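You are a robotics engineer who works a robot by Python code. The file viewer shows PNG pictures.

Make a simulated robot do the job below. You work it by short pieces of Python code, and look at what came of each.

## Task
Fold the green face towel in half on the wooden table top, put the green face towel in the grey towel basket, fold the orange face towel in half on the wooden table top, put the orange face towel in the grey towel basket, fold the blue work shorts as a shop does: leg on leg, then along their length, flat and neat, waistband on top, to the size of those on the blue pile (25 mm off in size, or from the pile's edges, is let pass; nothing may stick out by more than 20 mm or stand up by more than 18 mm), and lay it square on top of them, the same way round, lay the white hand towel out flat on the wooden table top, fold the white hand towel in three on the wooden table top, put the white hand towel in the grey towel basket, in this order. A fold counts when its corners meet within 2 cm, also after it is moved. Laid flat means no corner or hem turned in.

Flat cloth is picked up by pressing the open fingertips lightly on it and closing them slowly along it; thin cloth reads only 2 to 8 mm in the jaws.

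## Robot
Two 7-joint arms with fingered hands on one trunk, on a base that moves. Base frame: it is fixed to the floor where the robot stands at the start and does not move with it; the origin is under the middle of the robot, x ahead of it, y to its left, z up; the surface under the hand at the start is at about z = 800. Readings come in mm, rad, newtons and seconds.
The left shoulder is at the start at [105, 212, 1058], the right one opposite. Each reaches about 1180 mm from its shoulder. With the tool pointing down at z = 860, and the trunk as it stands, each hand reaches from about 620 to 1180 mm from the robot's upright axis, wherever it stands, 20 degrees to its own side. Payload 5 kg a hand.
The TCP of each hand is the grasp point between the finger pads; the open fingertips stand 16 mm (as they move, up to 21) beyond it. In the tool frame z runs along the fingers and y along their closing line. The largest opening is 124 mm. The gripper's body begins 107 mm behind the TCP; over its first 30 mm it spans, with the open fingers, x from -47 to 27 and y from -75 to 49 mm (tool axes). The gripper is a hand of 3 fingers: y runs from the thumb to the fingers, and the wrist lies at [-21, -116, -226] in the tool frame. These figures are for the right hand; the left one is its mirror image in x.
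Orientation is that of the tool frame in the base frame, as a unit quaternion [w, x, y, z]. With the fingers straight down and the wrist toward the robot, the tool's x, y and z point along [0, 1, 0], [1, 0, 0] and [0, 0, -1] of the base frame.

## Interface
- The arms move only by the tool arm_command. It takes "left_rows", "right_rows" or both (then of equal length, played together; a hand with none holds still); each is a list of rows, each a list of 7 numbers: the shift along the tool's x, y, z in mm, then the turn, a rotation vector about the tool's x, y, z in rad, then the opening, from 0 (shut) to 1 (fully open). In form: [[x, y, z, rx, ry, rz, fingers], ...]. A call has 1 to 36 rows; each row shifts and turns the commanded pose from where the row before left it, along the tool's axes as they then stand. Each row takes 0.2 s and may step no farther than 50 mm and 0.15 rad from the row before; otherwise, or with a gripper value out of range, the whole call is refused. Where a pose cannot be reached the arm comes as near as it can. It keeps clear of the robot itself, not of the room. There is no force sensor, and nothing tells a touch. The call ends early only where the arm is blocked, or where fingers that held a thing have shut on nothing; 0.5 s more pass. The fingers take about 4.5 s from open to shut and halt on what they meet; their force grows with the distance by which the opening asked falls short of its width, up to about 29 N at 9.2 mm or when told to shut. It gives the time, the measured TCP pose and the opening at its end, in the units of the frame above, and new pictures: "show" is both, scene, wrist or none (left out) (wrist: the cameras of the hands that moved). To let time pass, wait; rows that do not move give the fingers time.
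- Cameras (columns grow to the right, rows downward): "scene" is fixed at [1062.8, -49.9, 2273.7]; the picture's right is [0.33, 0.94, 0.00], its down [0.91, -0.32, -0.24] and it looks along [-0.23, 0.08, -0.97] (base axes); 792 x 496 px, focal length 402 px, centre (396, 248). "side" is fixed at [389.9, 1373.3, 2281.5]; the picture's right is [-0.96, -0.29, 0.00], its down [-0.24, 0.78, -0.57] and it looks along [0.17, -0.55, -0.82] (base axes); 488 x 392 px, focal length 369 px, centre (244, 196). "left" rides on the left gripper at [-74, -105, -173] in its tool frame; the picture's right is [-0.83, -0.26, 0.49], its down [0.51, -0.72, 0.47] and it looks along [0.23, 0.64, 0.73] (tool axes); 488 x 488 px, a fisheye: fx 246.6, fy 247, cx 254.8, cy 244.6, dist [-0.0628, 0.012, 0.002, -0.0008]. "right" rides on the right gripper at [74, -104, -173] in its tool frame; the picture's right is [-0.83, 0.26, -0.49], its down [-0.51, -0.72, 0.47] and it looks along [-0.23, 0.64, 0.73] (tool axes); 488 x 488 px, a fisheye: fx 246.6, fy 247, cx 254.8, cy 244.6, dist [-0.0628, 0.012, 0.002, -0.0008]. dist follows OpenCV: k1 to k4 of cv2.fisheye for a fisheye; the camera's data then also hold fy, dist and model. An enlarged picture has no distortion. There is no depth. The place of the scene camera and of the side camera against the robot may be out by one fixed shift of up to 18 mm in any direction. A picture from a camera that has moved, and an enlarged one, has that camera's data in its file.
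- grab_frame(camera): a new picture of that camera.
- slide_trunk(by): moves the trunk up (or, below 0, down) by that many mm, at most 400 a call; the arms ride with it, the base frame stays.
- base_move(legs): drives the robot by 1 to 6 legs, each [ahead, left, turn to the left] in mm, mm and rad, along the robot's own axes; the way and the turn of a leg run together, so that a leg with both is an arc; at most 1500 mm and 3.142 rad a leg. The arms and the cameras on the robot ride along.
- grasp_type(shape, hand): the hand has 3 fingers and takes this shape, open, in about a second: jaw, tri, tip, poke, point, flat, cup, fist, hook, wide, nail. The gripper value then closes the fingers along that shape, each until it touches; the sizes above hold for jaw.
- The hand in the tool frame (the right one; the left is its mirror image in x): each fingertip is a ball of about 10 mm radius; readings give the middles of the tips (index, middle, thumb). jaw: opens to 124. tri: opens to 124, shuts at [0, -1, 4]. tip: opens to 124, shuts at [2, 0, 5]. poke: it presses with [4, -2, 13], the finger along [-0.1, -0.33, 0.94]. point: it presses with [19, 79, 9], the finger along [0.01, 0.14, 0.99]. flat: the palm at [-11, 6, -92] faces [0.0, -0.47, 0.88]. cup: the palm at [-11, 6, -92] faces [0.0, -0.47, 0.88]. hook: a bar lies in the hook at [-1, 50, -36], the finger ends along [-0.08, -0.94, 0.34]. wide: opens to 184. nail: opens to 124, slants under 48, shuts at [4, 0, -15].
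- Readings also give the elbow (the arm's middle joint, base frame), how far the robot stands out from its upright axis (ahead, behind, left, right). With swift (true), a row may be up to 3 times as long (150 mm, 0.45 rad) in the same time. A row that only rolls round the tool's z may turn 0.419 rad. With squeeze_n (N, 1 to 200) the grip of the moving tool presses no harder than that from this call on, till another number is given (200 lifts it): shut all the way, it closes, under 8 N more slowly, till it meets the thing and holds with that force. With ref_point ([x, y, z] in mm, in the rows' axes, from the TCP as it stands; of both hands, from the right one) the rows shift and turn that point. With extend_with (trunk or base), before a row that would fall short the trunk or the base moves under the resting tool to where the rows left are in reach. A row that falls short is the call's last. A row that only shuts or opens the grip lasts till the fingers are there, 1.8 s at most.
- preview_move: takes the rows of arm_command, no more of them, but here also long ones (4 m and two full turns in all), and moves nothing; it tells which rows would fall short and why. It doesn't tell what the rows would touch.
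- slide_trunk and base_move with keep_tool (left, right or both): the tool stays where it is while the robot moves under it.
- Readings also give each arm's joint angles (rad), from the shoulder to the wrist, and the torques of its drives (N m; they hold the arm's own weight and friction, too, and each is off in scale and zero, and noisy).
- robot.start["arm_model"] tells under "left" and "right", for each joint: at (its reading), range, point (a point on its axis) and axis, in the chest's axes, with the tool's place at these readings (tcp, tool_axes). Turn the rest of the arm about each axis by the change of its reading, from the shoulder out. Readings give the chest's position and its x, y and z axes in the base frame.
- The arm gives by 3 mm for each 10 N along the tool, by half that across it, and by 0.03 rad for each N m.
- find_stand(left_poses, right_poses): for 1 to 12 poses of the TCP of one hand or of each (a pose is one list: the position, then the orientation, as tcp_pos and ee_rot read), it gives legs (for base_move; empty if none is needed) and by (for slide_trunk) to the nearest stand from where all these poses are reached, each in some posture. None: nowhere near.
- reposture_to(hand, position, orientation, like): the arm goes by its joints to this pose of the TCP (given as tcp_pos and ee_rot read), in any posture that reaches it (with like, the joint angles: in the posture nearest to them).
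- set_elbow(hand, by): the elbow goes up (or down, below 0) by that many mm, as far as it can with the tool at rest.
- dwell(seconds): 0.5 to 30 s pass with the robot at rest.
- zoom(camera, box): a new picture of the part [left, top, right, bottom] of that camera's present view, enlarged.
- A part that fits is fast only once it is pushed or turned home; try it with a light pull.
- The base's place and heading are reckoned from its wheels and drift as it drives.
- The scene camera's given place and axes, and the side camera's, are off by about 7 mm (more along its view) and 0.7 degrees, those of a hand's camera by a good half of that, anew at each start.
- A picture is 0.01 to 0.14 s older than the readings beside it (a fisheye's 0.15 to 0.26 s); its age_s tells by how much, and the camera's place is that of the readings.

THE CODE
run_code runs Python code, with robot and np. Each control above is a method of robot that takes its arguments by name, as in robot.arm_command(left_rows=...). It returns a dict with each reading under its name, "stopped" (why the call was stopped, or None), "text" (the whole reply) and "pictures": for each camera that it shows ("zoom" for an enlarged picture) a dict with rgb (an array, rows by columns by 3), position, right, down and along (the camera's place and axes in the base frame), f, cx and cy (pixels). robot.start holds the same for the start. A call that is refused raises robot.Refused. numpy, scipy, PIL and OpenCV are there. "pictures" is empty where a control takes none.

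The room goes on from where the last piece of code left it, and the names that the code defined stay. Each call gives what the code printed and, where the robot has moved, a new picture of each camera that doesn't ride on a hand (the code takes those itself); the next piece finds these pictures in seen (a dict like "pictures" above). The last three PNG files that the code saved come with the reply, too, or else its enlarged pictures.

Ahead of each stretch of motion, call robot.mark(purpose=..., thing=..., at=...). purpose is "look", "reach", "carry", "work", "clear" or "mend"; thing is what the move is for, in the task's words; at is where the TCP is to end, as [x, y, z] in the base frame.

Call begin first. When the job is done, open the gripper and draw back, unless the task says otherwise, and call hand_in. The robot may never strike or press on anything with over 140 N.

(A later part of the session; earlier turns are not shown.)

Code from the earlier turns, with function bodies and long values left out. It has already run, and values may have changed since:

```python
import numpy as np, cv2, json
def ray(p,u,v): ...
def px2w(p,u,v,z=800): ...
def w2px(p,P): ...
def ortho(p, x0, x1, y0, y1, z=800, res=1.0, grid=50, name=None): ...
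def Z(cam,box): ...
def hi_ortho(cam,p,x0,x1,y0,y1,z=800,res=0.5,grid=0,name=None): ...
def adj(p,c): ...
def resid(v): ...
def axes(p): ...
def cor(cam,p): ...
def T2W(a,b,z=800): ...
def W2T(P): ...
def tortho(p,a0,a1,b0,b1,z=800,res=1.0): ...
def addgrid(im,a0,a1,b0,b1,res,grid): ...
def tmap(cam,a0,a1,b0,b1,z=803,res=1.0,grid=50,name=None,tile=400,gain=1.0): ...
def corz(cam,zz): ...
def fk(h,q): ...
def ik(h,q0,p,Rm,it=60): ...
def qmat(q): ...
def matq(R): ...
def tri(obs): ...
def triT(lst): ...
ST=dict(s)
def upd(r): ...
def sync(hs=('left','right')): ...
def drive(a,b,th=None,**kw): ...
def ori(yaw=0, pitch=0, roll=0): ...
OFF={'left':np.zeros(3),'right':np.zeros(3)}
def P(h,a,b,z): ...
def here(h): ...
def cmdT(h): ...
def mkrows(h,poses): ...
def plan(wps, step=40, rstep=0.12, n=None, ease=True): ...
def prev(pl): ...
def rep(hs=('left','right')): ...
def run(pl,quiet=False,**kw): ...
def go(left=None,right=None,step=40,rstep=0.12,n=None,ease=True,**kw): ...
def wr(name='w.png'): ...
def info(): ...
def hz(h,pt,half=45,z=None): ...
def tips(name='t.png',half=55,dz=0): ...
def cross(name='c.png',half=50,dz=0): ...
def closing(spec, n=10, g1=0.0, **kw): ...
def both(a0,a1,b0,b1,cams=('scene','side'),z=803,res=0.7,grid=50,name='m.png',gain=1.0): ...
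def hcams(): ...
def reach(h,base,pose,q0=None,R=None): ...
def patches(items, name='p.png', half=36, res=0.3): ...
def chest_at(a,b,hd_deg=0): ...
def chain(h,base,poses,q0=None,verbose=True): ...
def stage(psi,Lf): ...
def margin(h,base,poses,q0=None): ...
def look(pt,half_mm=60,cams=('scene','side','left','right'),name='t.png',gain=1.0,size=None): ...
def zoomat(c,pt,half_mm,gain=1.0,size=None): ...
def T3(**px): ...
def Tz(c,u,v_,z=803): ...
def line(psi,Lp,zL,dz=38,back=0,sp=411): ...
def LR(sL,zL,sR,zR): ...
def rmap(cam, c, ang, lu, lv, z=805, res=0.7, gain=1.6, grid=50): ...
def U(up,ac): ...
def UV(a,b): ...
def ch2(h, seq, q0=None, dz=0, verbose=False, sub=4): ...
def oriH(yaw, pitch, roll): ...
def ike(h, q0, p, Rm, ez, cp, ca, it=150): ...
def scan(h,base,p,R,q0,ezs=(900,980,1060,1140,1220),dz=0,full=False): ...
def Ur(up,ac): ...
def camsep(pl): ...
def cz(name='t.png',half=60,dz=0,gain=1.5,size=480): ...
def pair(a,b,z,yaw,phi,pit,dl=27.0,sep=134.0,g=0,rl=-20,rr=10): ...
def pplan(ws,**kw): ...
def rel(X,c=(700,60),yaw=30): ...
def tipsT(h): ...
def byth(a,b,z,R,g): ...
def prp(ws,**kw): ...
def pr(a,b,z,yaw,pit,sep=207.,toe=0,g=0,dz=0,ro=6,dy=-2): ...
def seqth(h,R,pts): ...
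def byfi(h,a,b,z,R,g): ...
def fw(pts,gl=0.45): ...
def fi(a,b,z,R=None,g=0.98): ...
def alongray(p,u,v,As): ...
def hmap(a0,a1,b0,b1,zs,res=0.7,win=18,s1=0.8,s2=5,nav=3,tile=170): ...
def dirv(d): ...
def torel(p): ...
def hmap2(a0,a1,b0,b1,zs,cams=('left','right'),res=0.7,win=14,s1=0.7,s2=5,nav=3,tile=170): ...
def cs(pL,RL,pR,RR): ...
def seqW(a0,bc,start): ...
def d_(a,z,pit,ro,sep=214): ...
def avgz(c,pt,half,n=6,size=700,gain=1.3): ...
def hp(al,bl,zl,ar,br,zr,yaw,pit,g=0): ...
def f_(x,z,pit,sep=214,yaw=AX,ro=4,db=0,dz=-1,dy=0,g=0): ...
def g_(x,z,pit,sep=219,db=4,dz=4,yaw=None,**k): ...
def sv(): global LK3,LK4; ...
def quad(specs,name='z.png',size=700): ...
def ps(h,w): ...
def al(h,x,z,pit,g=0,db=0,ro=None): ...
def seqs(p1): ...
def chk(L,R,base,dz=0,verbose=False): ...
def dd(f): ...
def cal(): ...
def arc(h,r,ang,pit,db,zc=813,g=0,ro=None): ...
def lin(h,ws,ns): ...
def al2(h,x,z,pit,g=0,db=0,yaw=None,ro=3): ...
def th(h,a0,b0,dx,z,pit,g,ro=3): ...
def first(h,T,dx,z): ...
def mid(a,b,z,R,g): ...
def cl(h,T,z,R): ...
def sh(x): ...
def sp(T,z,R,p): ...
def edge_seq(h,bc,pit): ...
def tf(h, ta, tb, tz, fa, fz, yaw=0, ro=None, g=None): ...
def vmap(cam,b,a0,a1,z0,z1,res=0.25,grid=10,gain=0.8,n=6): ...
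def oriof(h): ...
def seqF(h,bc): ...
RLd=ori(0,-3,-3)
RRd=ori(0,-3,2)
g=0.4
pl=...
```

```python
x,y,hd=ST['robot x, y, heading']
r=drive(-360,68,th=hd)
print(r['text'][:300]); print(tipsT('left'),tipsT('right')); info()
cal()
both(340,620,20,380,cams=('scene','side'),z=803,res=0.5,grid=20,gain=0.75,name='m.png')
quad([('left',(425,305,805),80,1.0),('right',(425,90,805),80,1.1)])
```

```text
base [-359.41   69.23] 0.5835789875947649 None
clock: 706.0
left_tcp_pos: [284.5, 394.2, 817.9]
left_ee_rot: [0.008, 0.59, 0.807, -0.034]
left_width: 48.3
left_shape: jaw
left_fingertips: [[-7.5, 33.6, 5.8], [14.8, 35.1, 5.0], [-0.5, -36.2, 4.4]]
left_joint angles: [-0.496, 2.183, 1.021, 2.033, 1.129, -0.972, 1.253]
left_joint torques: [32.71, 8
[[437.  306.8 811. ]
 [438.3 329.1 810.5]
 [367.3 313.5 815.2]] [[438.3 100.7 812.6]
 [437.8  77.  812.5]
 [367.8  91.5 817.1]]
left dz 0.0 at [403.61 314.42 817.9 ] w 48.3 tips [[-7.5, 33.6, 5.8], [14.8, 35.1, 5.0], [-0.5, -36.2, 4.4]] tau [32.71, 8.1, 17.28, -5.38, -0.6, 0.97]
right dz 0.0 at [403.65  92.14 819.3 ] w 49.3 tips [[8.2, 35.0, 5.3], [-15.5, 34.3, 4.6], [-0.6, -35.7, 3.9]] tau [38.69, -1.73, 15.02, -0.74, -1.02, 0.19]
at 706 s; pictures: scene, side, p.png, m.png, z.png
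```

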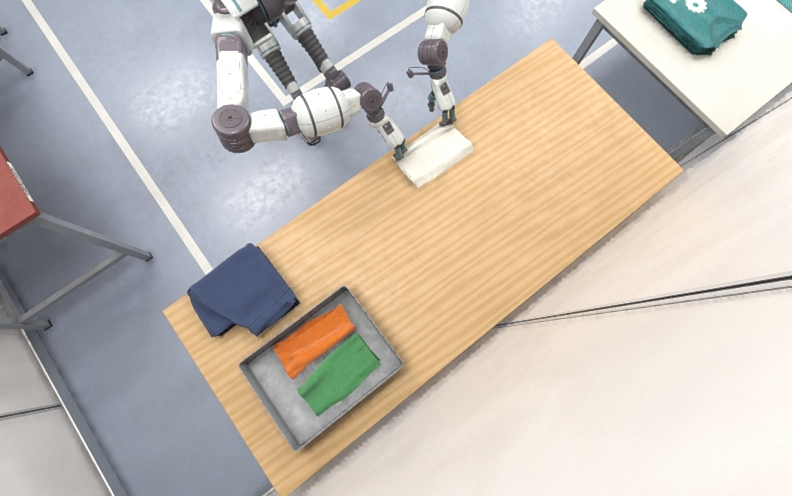

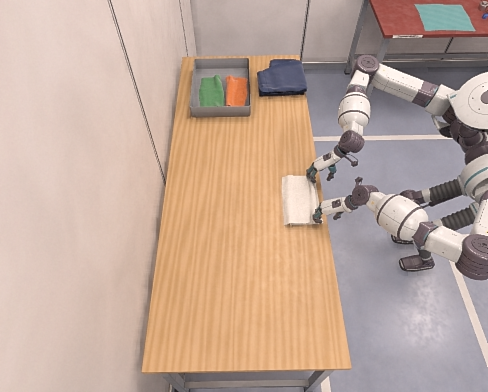

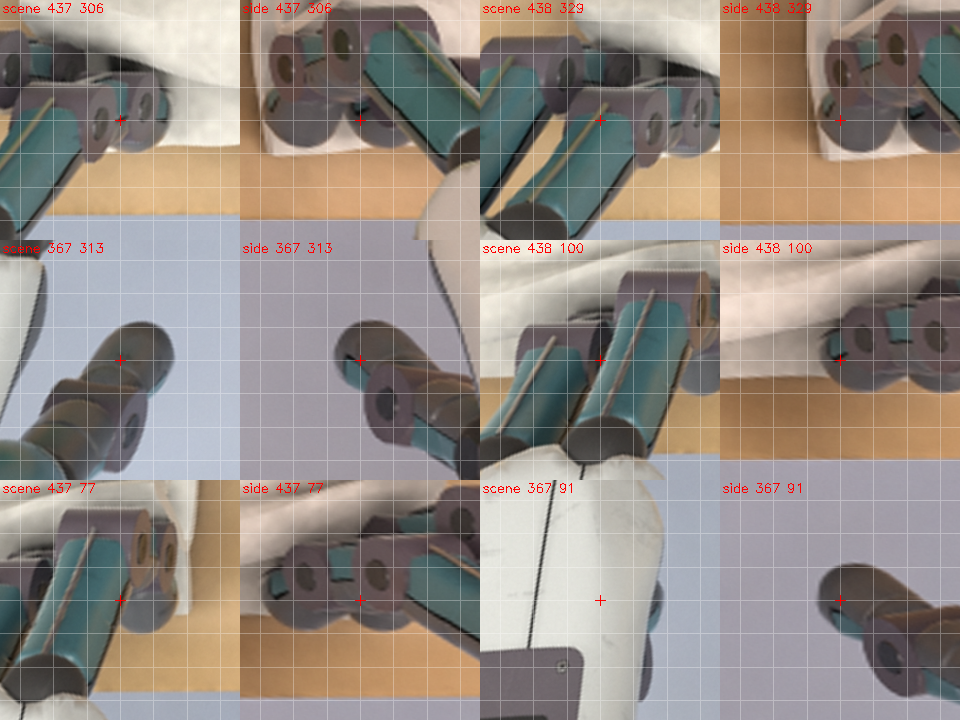

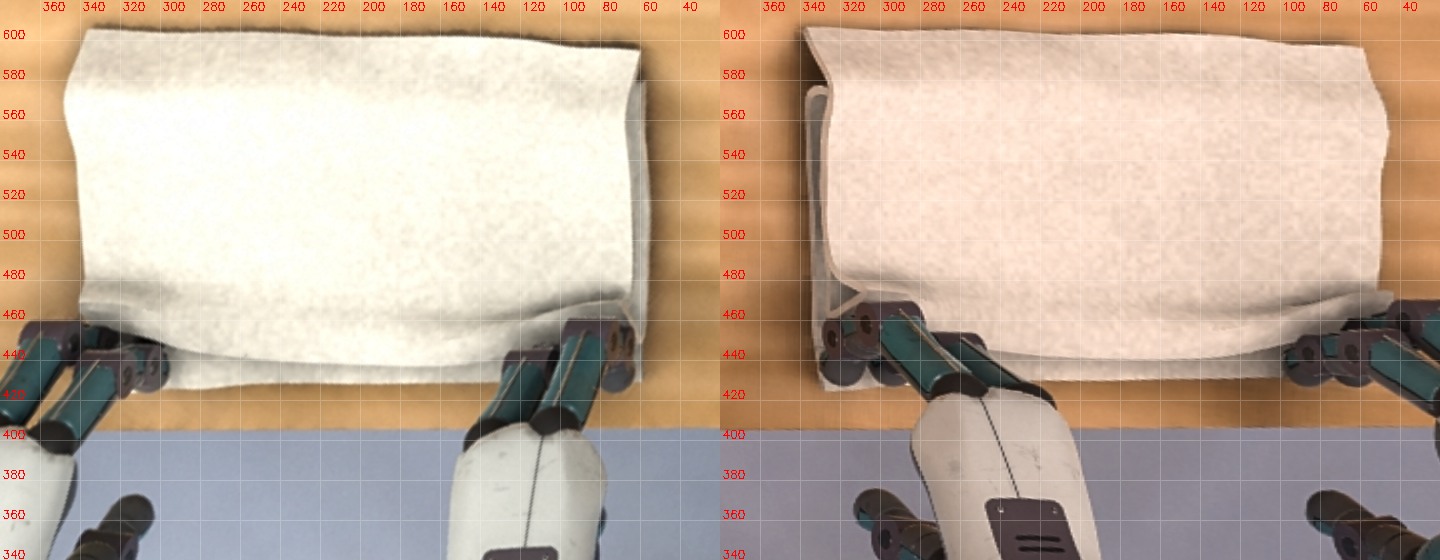

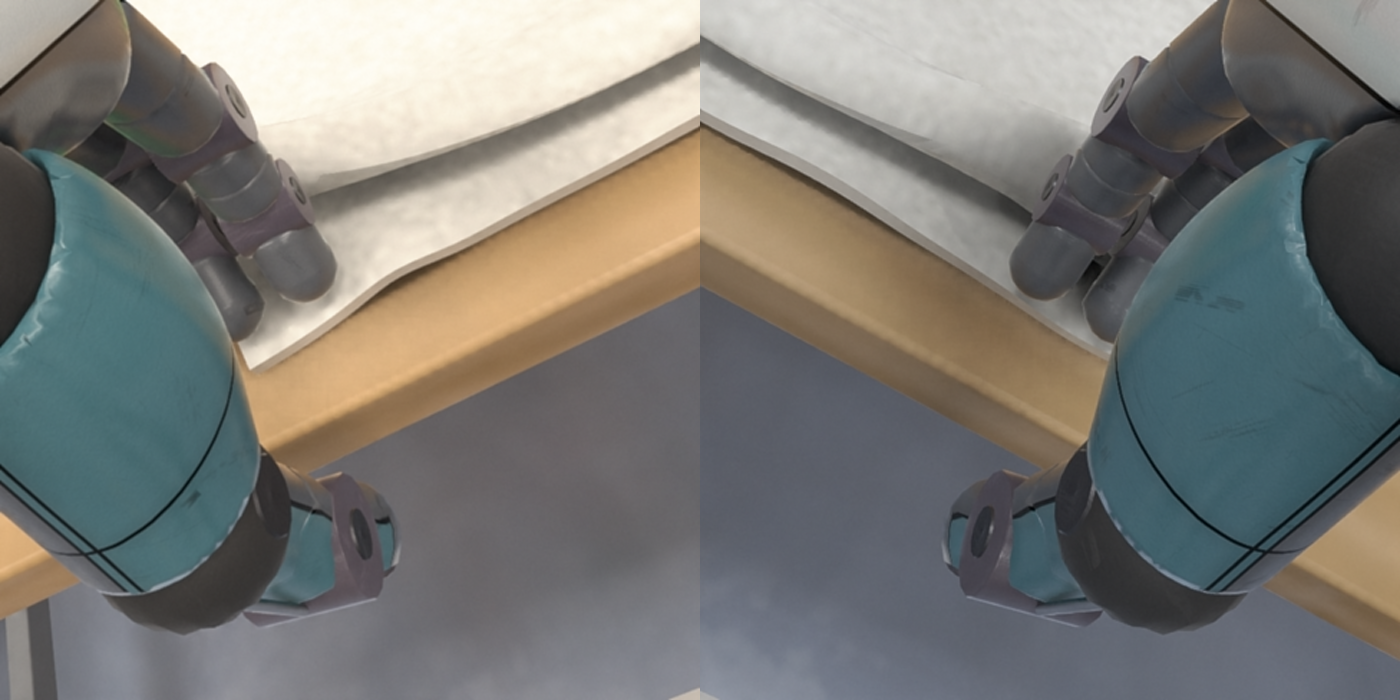

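```python
OFF['left']=OFF['left']+[0.7,-4.5,0]; OFF['right']=OFF['right']+[0.7,-4.5,0]
print(tipsT('left'),tipsT('right'))
g=0.36
pl={'left':lin('left',[byfi('left',439,313,815,RLd,0.4),byfi('left',448,314,815,RLd,g),byfi('left',448,314,808.3,RLd,g),byfi('left',442,314,808.3,RLd,g),byfi('left',408,315,808.3,RLd,g),byfi('left',401,315,808.0,RLd,g)],[1,2,2,1,4,1]),
    'right':lin('right',[byfi('right',439,84,816.5,RRd,0.4),byfi('right',448,84,816.5,RRd,g),byfi('right',448,84,809.7,RRd,g),byfi('right',442,84,809.7,RRd,g),byfi('right',406,83,809.7,RRd,g),byfi('right',399,83,809.2,RRd,g)],[1,2,2,1,4,1])}
print(camsep(pl)); run(pl); print(tipsT('left'),tipsT('right')); info()
both(340,620,20,380,cams=('scene','side'),z=803,res=0.5,grid=20,gain=0.75,name='m.png')
quad([('left',(400,305,805),50,1.0),('right',(400,90,805),50,1.1),('side',(405,320,808),45,0.85),('scene',(405,75,808),45,0.85)])
```

```text
[[437.7 302.3 811. ]
 [439.  324.6 810.5]
 [368.  309.  815.2]] [[439.   96.2 812.6]
 [438.5  72.5 812.5]
 [368.5  87.  817.1]]
[92, 93, 93, 93, 93, 93, 94, 94, 95, 95, 95]
t 708.7
left at [369.33 311.32 816.2 ] cmd [369.   311.77 814.86] w 42.1 q [-0.47  2.14  0.99  2.12  1.1  -0.99  1.29]
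right at [367.22  85.83 817.2 ] cmd [366.99  86.32 816.  ] w 45.6 q [ 2.37  0.63 -1.75  2.06  1.02 -1.35  1.55]
[[399.9 302.5 810.6]
 [400.2 327.6 808.8]
 [336.5 311.  813.4]] [[399.1  93.3 811.9]
 [398.6  70.5 811.1]
 [333.1  86.4 815.7]]
left dz 1.3 at [369.33 311.32 816.2 ] w 42.1 tips [[-8.5, 30.8, 4.7], [16.6, 31.1, 5.1], [-0.1, -32.7, 4.3]] tau [28.75, 8.41, 15.34, -4.54, -0.46, 0.69]
right dz 1.2 at [367.22  85.83 817.2 ] w 45.6 tips [[7.5, 32.1, 4.1], [-15.4, 31.7, 4.2], [0.3, -34.0, 3.0]] tau [35.78, -2.88, 14.75, -1.09, -0.61, 0.05]
at 709 s; pictures: scene, side, m.png, z.png
```

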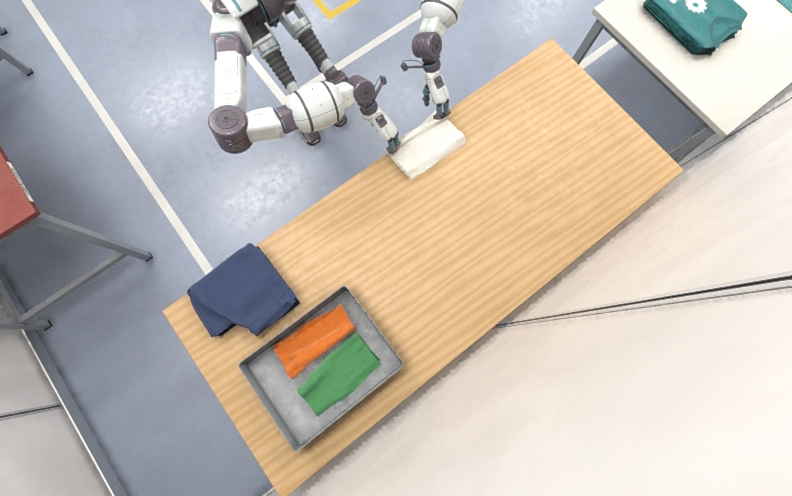

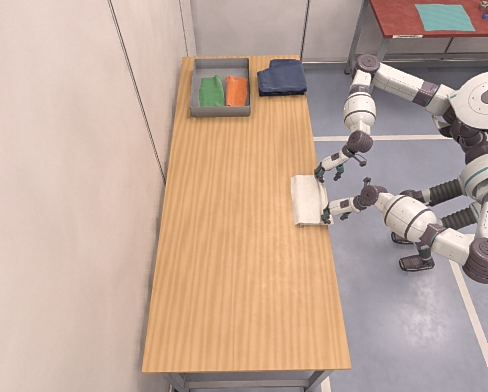

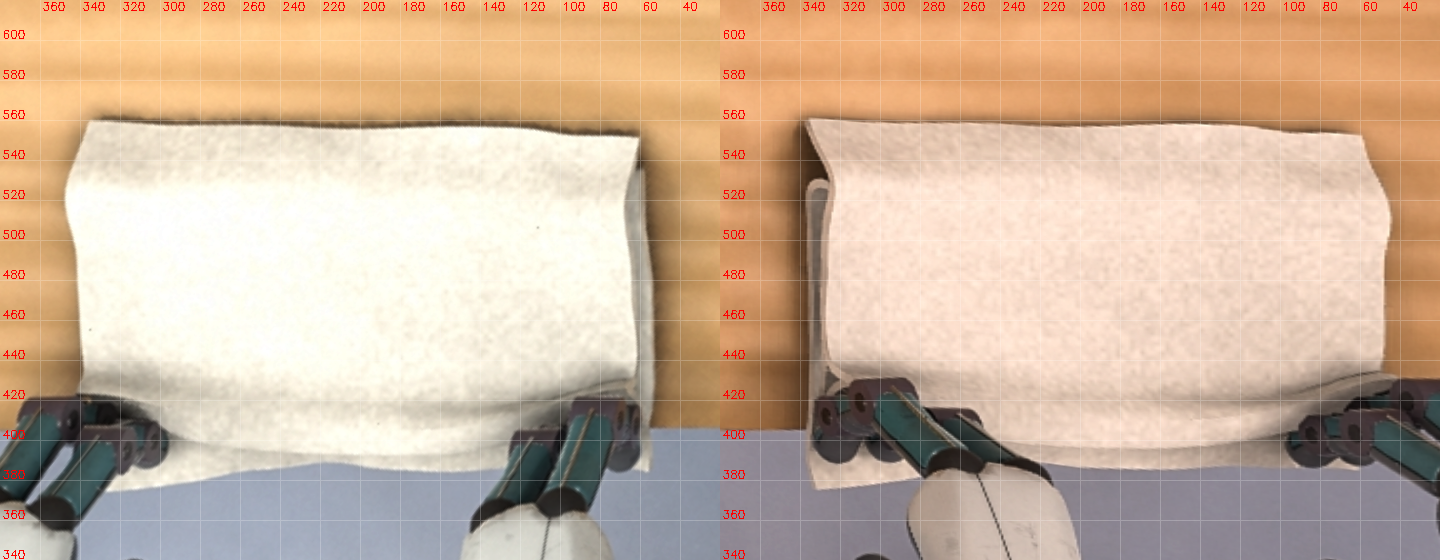

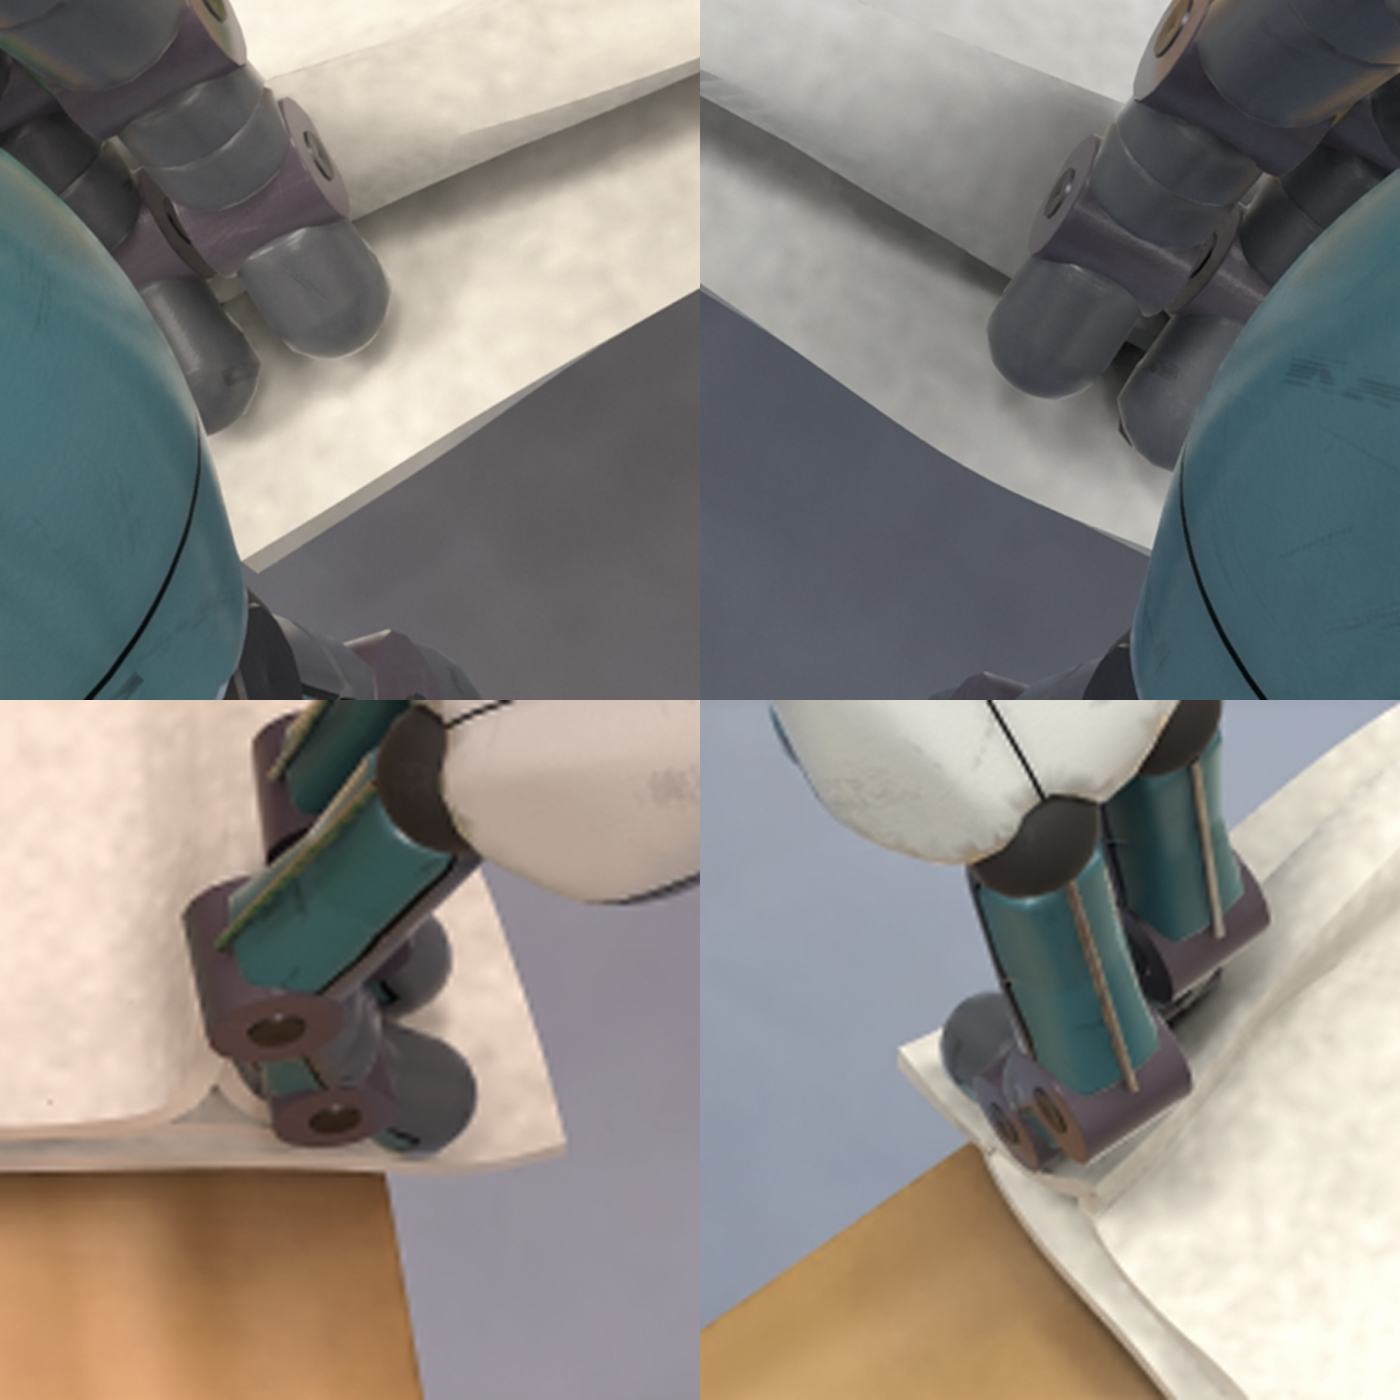

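```python
robot.mark(purpose='reach',thing='white hand towel',at=T2W(390,311,800).tolist())
def arc(h,a0,a1,b,z0,z1,p0,p1,g0,g1,n):
    ro=-3 if h=='left' else 2
    return [byfi(h,a0+(a1-a0)*s,b,z0+(z1-z0)*s,ori(0,p0+(p1-p0)*s,ro),g0+(g1-g0)*s) for s in np.linspace(0,1,n+1)[1:]]
Lw=[byfi('left',400,313,814,ori(0,0,-3),0.36)]+arc('left',400,395,313,814,813.5,0,70,0.36,0.24,9)
Rw=[byfi('right',399,84,816.5,ori(0,0,2),0.36)]+arc('right',399,400,84,816.5,816,0,70,0.36,0.24,9)
pl={'left':lin('left',Lw,[1]*10),'right':lin('right',Rw,[1]*10)}
print(camsep(pl)); r=prev(pl)
if 'every row is in reach' in r['text']:
    run(pl); print(tipsT('left'),tipsT('right')); info()
    quad([('left',(392,305,800),50,1.0),('right',(395,90,800),50,1.1),('side',(395,320,800),45,0.85),('scene',(398,75,800),45,0.85)])
    cal()
```

```text
[92, 92, 92, 93, 93, 93, 93, 93, 93, 93]
10 rows: every row is in reach
left fingertips at the last pose, as now bent (base frame): [[280.0, 384.0, 819.0], [274.0, 408.0, 819.0], [256.0, 385.0, 759.0]]
right fingertips at the last pose, as now bent (base frame): [[347.0, 187.0, 826.0], [355.0, 165.0, 827.0], [328.0, 173.0, 765.0]]
t 711.2
left at [382.64 309.99 792.  ] cmd [381.63 309.77 791.89] w 31.6 q [-0.91  2.18  0.75  2.2  -0.91 -1.58  2.25]
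right at [386.89  87.75 794.1 ] cmd [386.68  87.32 794.37] w 30.1 q [ 2.05  0.54 -2.1   2.13 -0.71 -1.83  1.96]
[[394.5 302.1 812.9]
 [396.6 325.4 815. ]
 [376.8 309.6 766.7]] [[399.5  96.  816.4]
 [400.1  73.4 814.4]
 [380.8  88.  768.8]]
left dz 0.1 at [382.64 309.99 792.  ] w 31.6 tips [[-7.6, 23.7, 4.4], [15.7, 26.4, 4.4], [-0.3, -25.8, 3.2]] tau [27.7, -0.35, 12.81, 3.46, -1.42, -1.37]
right dz -0.3 at [386.89  87.75 794.1 ] w 30.1 tips [[8.1, 25.3, 4.4], [-14.5, 23.6, 4.9], [0.1, -25.9, 3.0]] tau [34.79, 0.53, 12.68, 5.57, -1.95, -0.79]
at 711 s; pictures: scene, side, z.png, p.png
```

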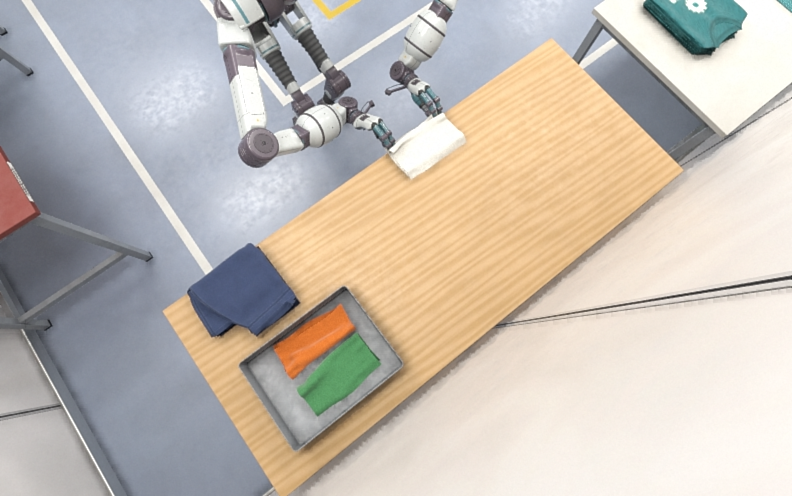

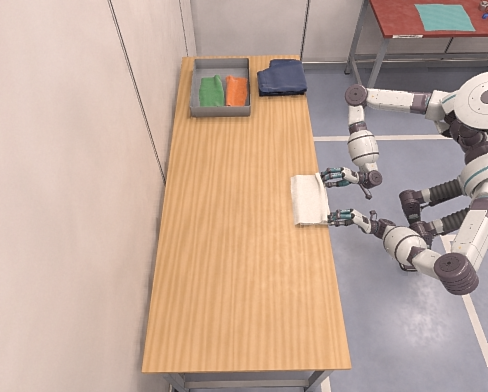

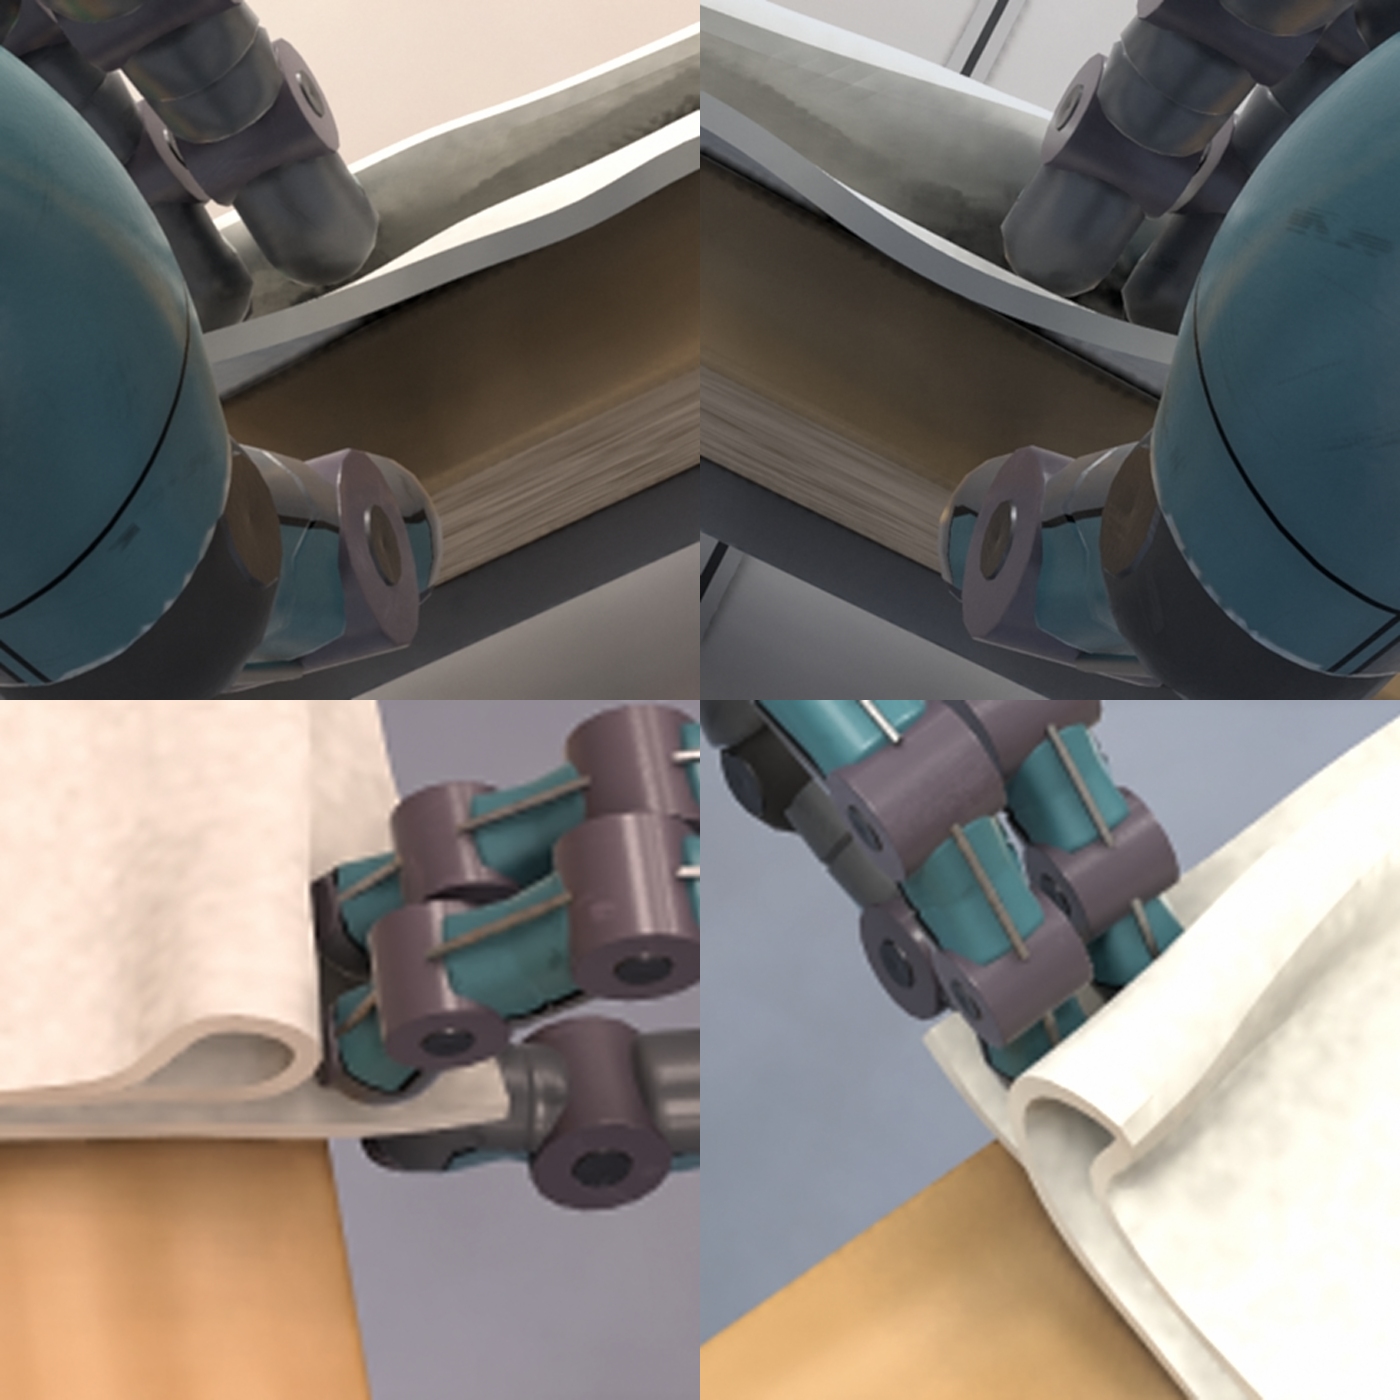

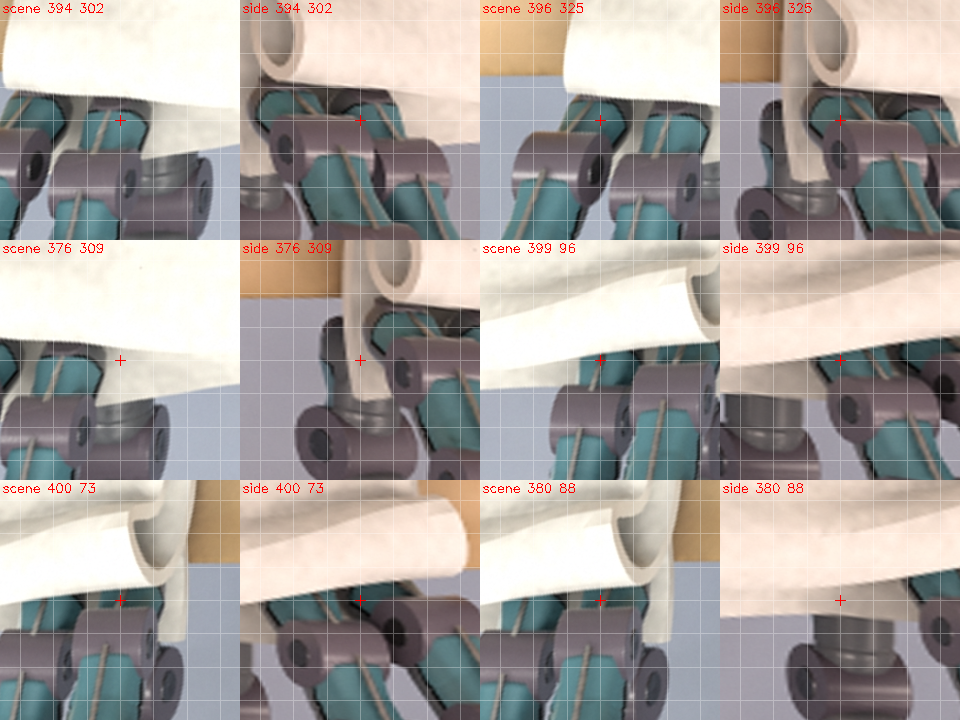

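```python
Lw=arc('left',395,394.5,313,813.5,814,70,70,0.24,0.0,6); Rw=arc('right',400,400.5,84,816,817,70,70,0.24,0.0,6)
pl={'left':lin('left',Lw+[Lw[-1]]*2,[1]*8),'right':lin('right',Rw+[Rw[-1]]*2,[1]*8)}
run(pl,squeeze_n=15); print(tipsT('left'),tipsT('right')); info()
quad([('left',(390,308,803),40,1.1),('right',(395,88,805),40,1.2),('side',(392,320,803),40,0.85),('scene',(398,75,803),40,0.85)])
```

```text
t 713.4
left at [386.54 309.71 806.2 ] cmd [386.22 309.77 806.37] w 0.0 q [-0.88  2.18  0.76  2.21 -0.89 -1.57  2.24]
right at [392.47  86.84 808.7 ] cmd [392.27  87.32 809.35] w 0.0 q [ 1.97  0.59 -1.98  2.14 -0.76 -1.75  1.87]
[[393.7 300.8 809.7]
 [392.7 324.7 807.6]
 [385.7 308.  792.5]] [[400.1  96.3 812.3]
 [400.   70.9 812.4]
 [391.9  88.4 794.8]]
left dz -0.2 at [386.54 309.71 806.2 ] w 0.0 tips [[-8.6, 5.8, 6.0], [15.2, 3.4, 4.6], [-1.5, -13.1, 4.0]] tau [28.84, 0.22, 12.95, 2.75, -1.3, -1.48]
right dz -0.7 at [392.47  86.84 808.7 ] w 0.0 tips [[9.3, 6.0, 6.3], [-16.1, 6.1, 5.2], [1.4, -13.3, 4.3]] tau [34.55, 0.42, 13.71, 6.98, -1.79, -0.6]
at 714 s; pictures: scene, side, z.png
```

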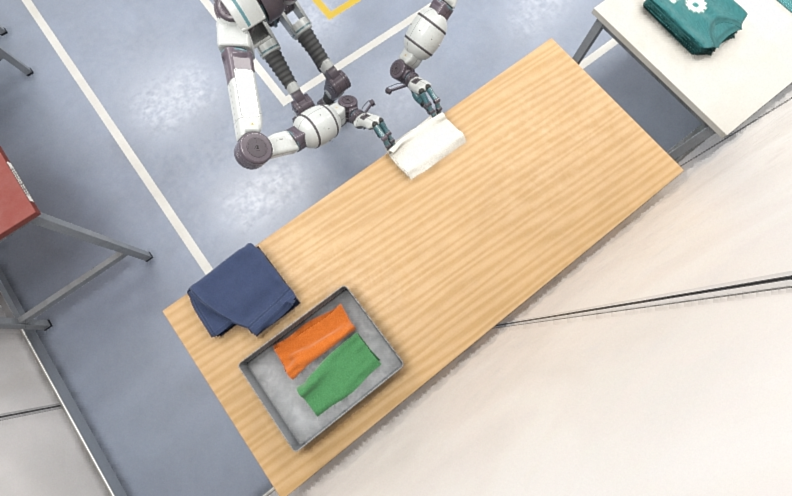

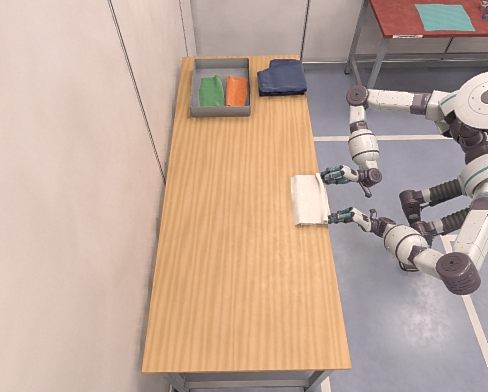

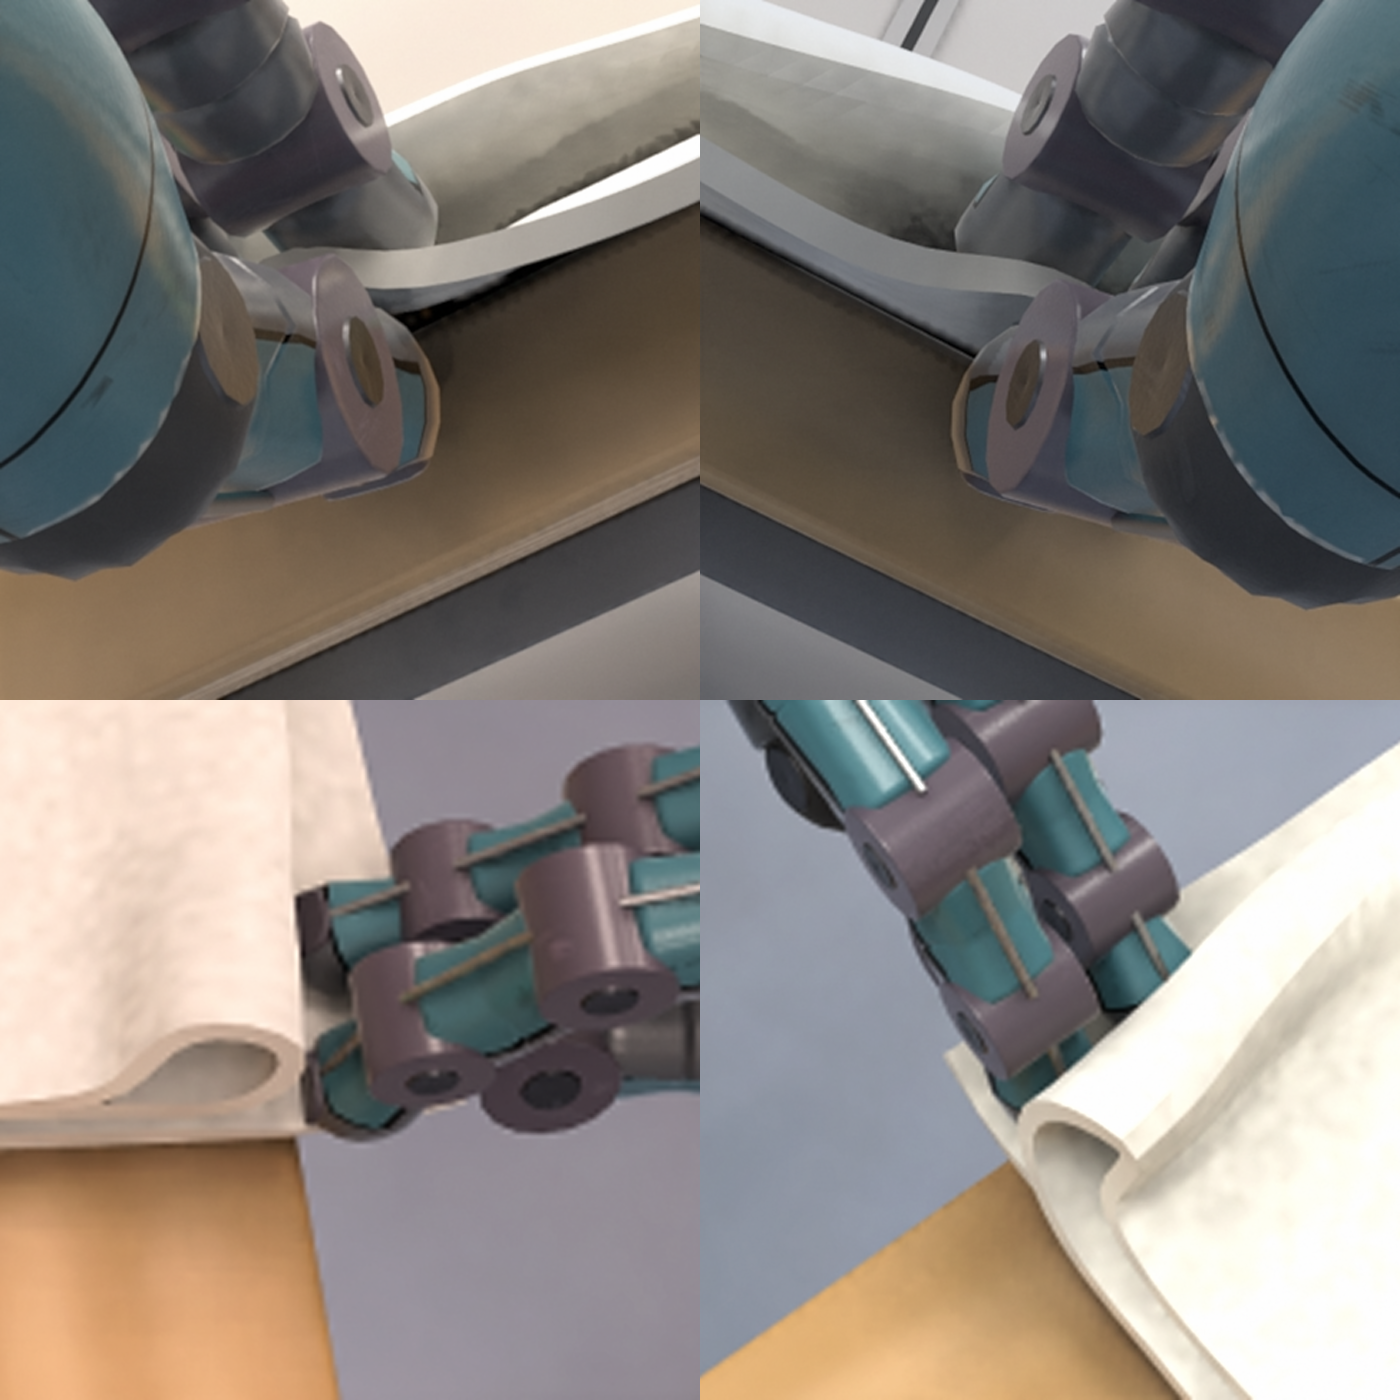

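```python
robot.mark(purpose='work',thing='white hand towel',at=T2W(480,310,1290).tolist())
pl=plan({'left':[(387,310,825,ori(0,66,-3),0),(400,310,880,ori(0,52,-3),0)],'right':[(391,86,827,ori(0,66,2),0),(400,85,880,ori(0,52,2),0)]},step=22,rstep=0.09)
run(pl); print(tipsT('left'),tipsT('right')); info()
quad([('left',(402,308,875),45,1.1),('right',(402,88,875),45,1.2),('side',(420,320,860),70,0.85),('scene',(420,75,860),70,0.85)])
```

```text
t 715.1
left at [399.72 310.   879.4 ] cmd [400. 310. 880.] w 0.0 q [-0.58  2.07  0.81  2.35 -0.36 -1.24  2.06]
right at [399.86  84.01 879.8 ] cmd [400.  85. 880.] w 0.0 q [ 2.11  0.65 -1.77  2.28 -0.22 -1.64  1.74]
[[407.7 300.2 880.5]
 [405.8 325.5 877.7]
 [396.4 308.6 867.1]] [[407.1  92.5 879.9]
 [406.5  67.8 880.3]
 [395.1  83.3 866.9]]
left dz -0.6 at [399.72 310.   879.4 ] w 0.0 tips [[-9.5, 5.8, 6.2], [15.8, 2.4, 5.0], [-1.1, -11.8, 5.0]] tau [27.19, 6.57, 15.27, -0.09, -1.54, -1.1]
right dz -0.2 at [399.86  84.01 879.8 ] w 0.0 tips [[8.3, 4.6, 5.9], [-16.4, 4.5, 4.4], [-0.9, -13.1, 4.2]] tau [35.95, 0.47, 16.19, 4.49, -2.02, -0.27]
at 715 s; pictures: scene, side, z.png
```

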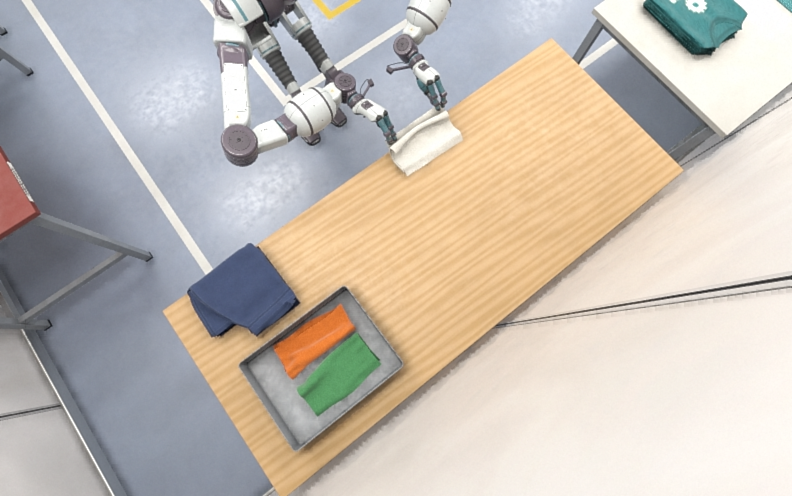

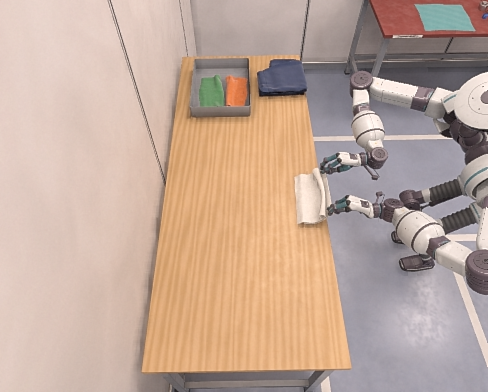

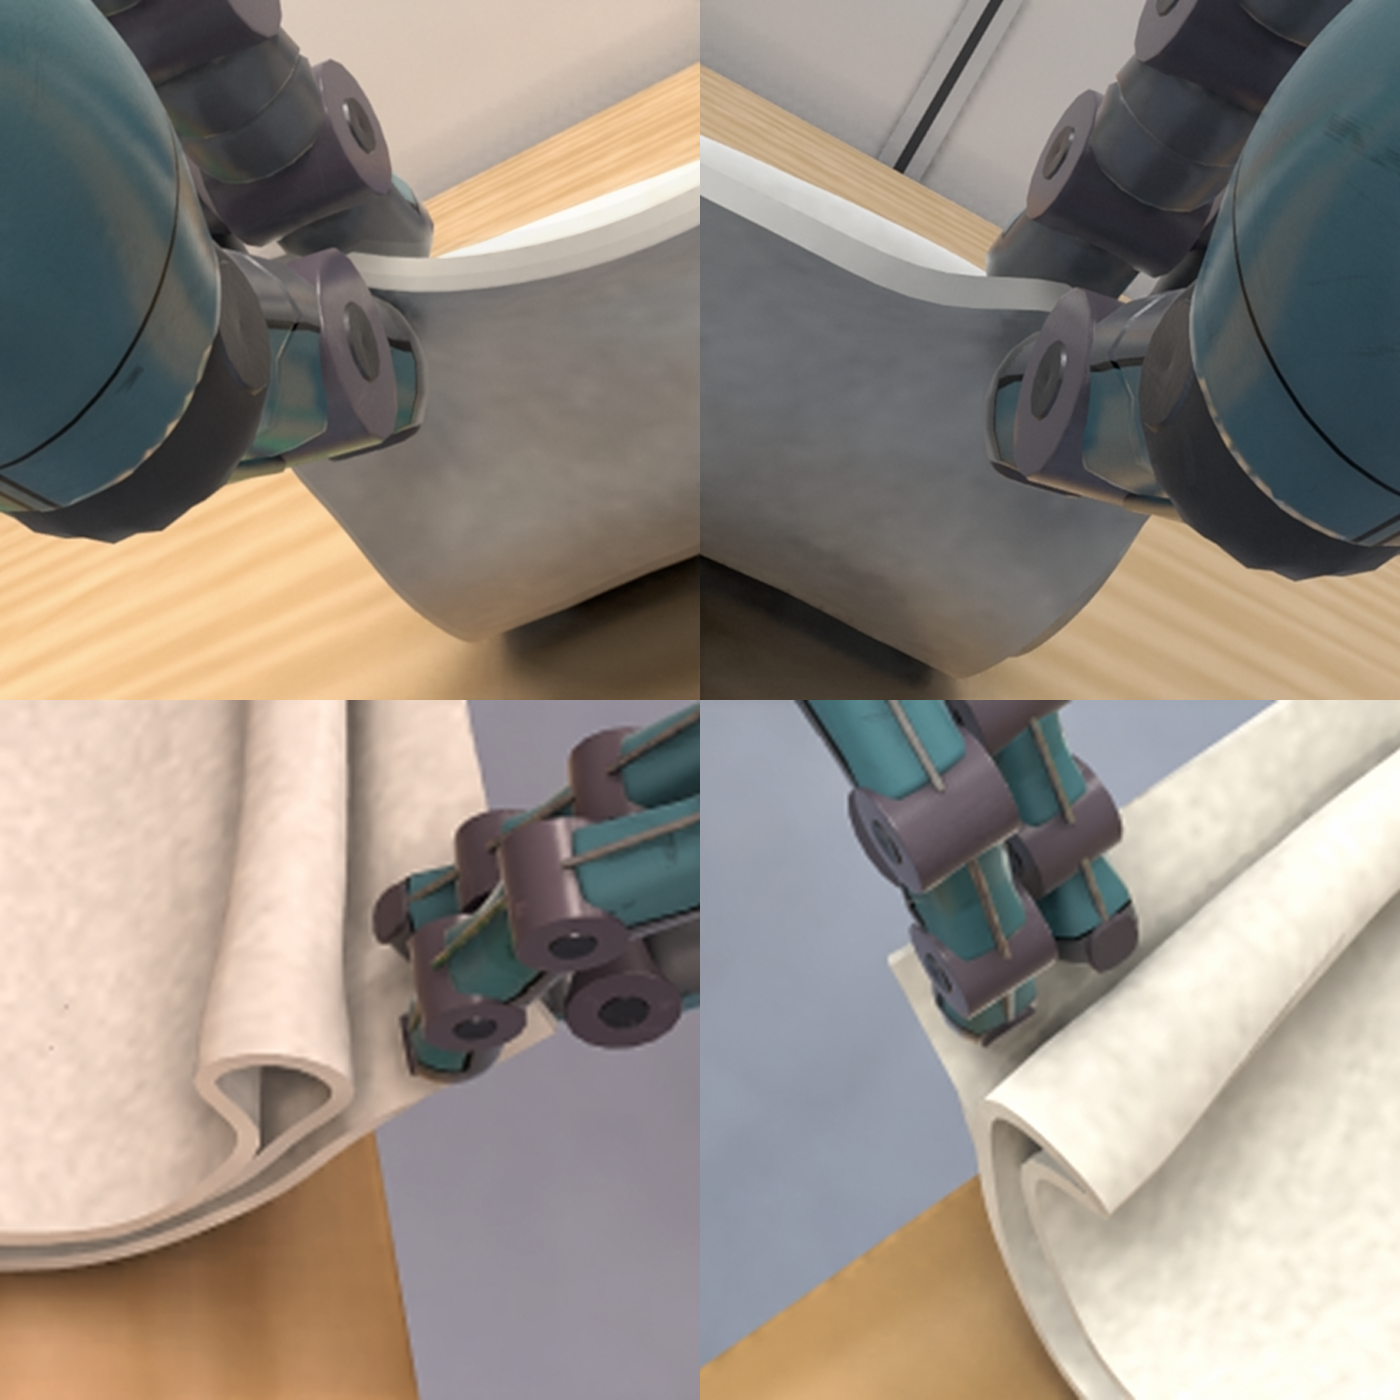

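```python
robot.mark(purpose='work',thing='white hand towel',at=T2W(450,311,1295).tolist())
pl=plan({'left':[(440,310.5,980,ori(0,40,-3),0),(470,311,1140,ori(0,32,-3),0),(450,311,1295,ori(0,28,-3),0)],'right':[(440,84.5,980,ori(0,40,2),0),(470,84,1140,ori(0,32,2),0),(450,84,1295,ori(0,28,2),0)]},step=32)
print(min(camsep(pl))); r=prev(pl)
if 'every row is in reach' in r['text']:
    run(pl); upd(robot.dwell(seconds=1.0)); print(tipsT('left'),tipsT('right')); info()
    quad([('side',(455,200,1050),330,0.85),('scene',(455,200,1050),300,0.85),('left',(455,200,1000),330,1.0),('right',(455,200,1000),330,1.1)])
```

```text
95
17 rows: every row is in reach
left fingertips at the last pose, as now bent (base frame): [[337.0, 403.0, 1292.0], [328.0, 425.0, 1291.0], [320.0, 406.0, 1285.0]]
right fingertips at the last pose, as now bent (base frame): [[403.0, 200.0, 1297.0], [410.0, 177.0, 1297.0], [390.0, 187.0, 1290.0]]
t 719.2
left at [ 449.48  311.32 1294.9 ] cmd [ 450.  311. 1295.] w 0.0 q [ 0.21  2.31  0.94  1.83  1.42 -0.91  1.06]
right at [ 451.07   83.62 1294.5 ] cmd [ 450.   84. 1295.] w 0.0 q [ 2.67  0.54 -1.28  1.76  0.99 -1.56  1.16]
[[ 457.1  301.4 1292.6]
 [ 453.1  326.7 1291.4]
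 [ 441.6  310.  1286.2]] [[ 457.7   92.5 1291.8]
 [ 457.3   67.7 1292.2]
 [ 441.4   83.3 1284.6]]
left dz -0.1 at [ 449.35  311.25 1294.9 ] w 0.0 tips [[-9.5, 5.8, 6.2], [15.7, 1.6, 4.0], [-1.0, -10.9, 4.1]] tau [26.23, 15.05, 15.06, -15.47, -1.05, 1.81]
right dz -0.5 at [ 450.97   83.97 1294.5 ] w 0.0 tips [[8.3, 4.6, 5.9], [-16.4, 4.5, 4.4], [-0.9, -13.1, 4.2]] tau [37.69, -2.36, 15.57, -6.73, -1.81, 0.96]
at 722 s; pictures: scene, side, z.png
```

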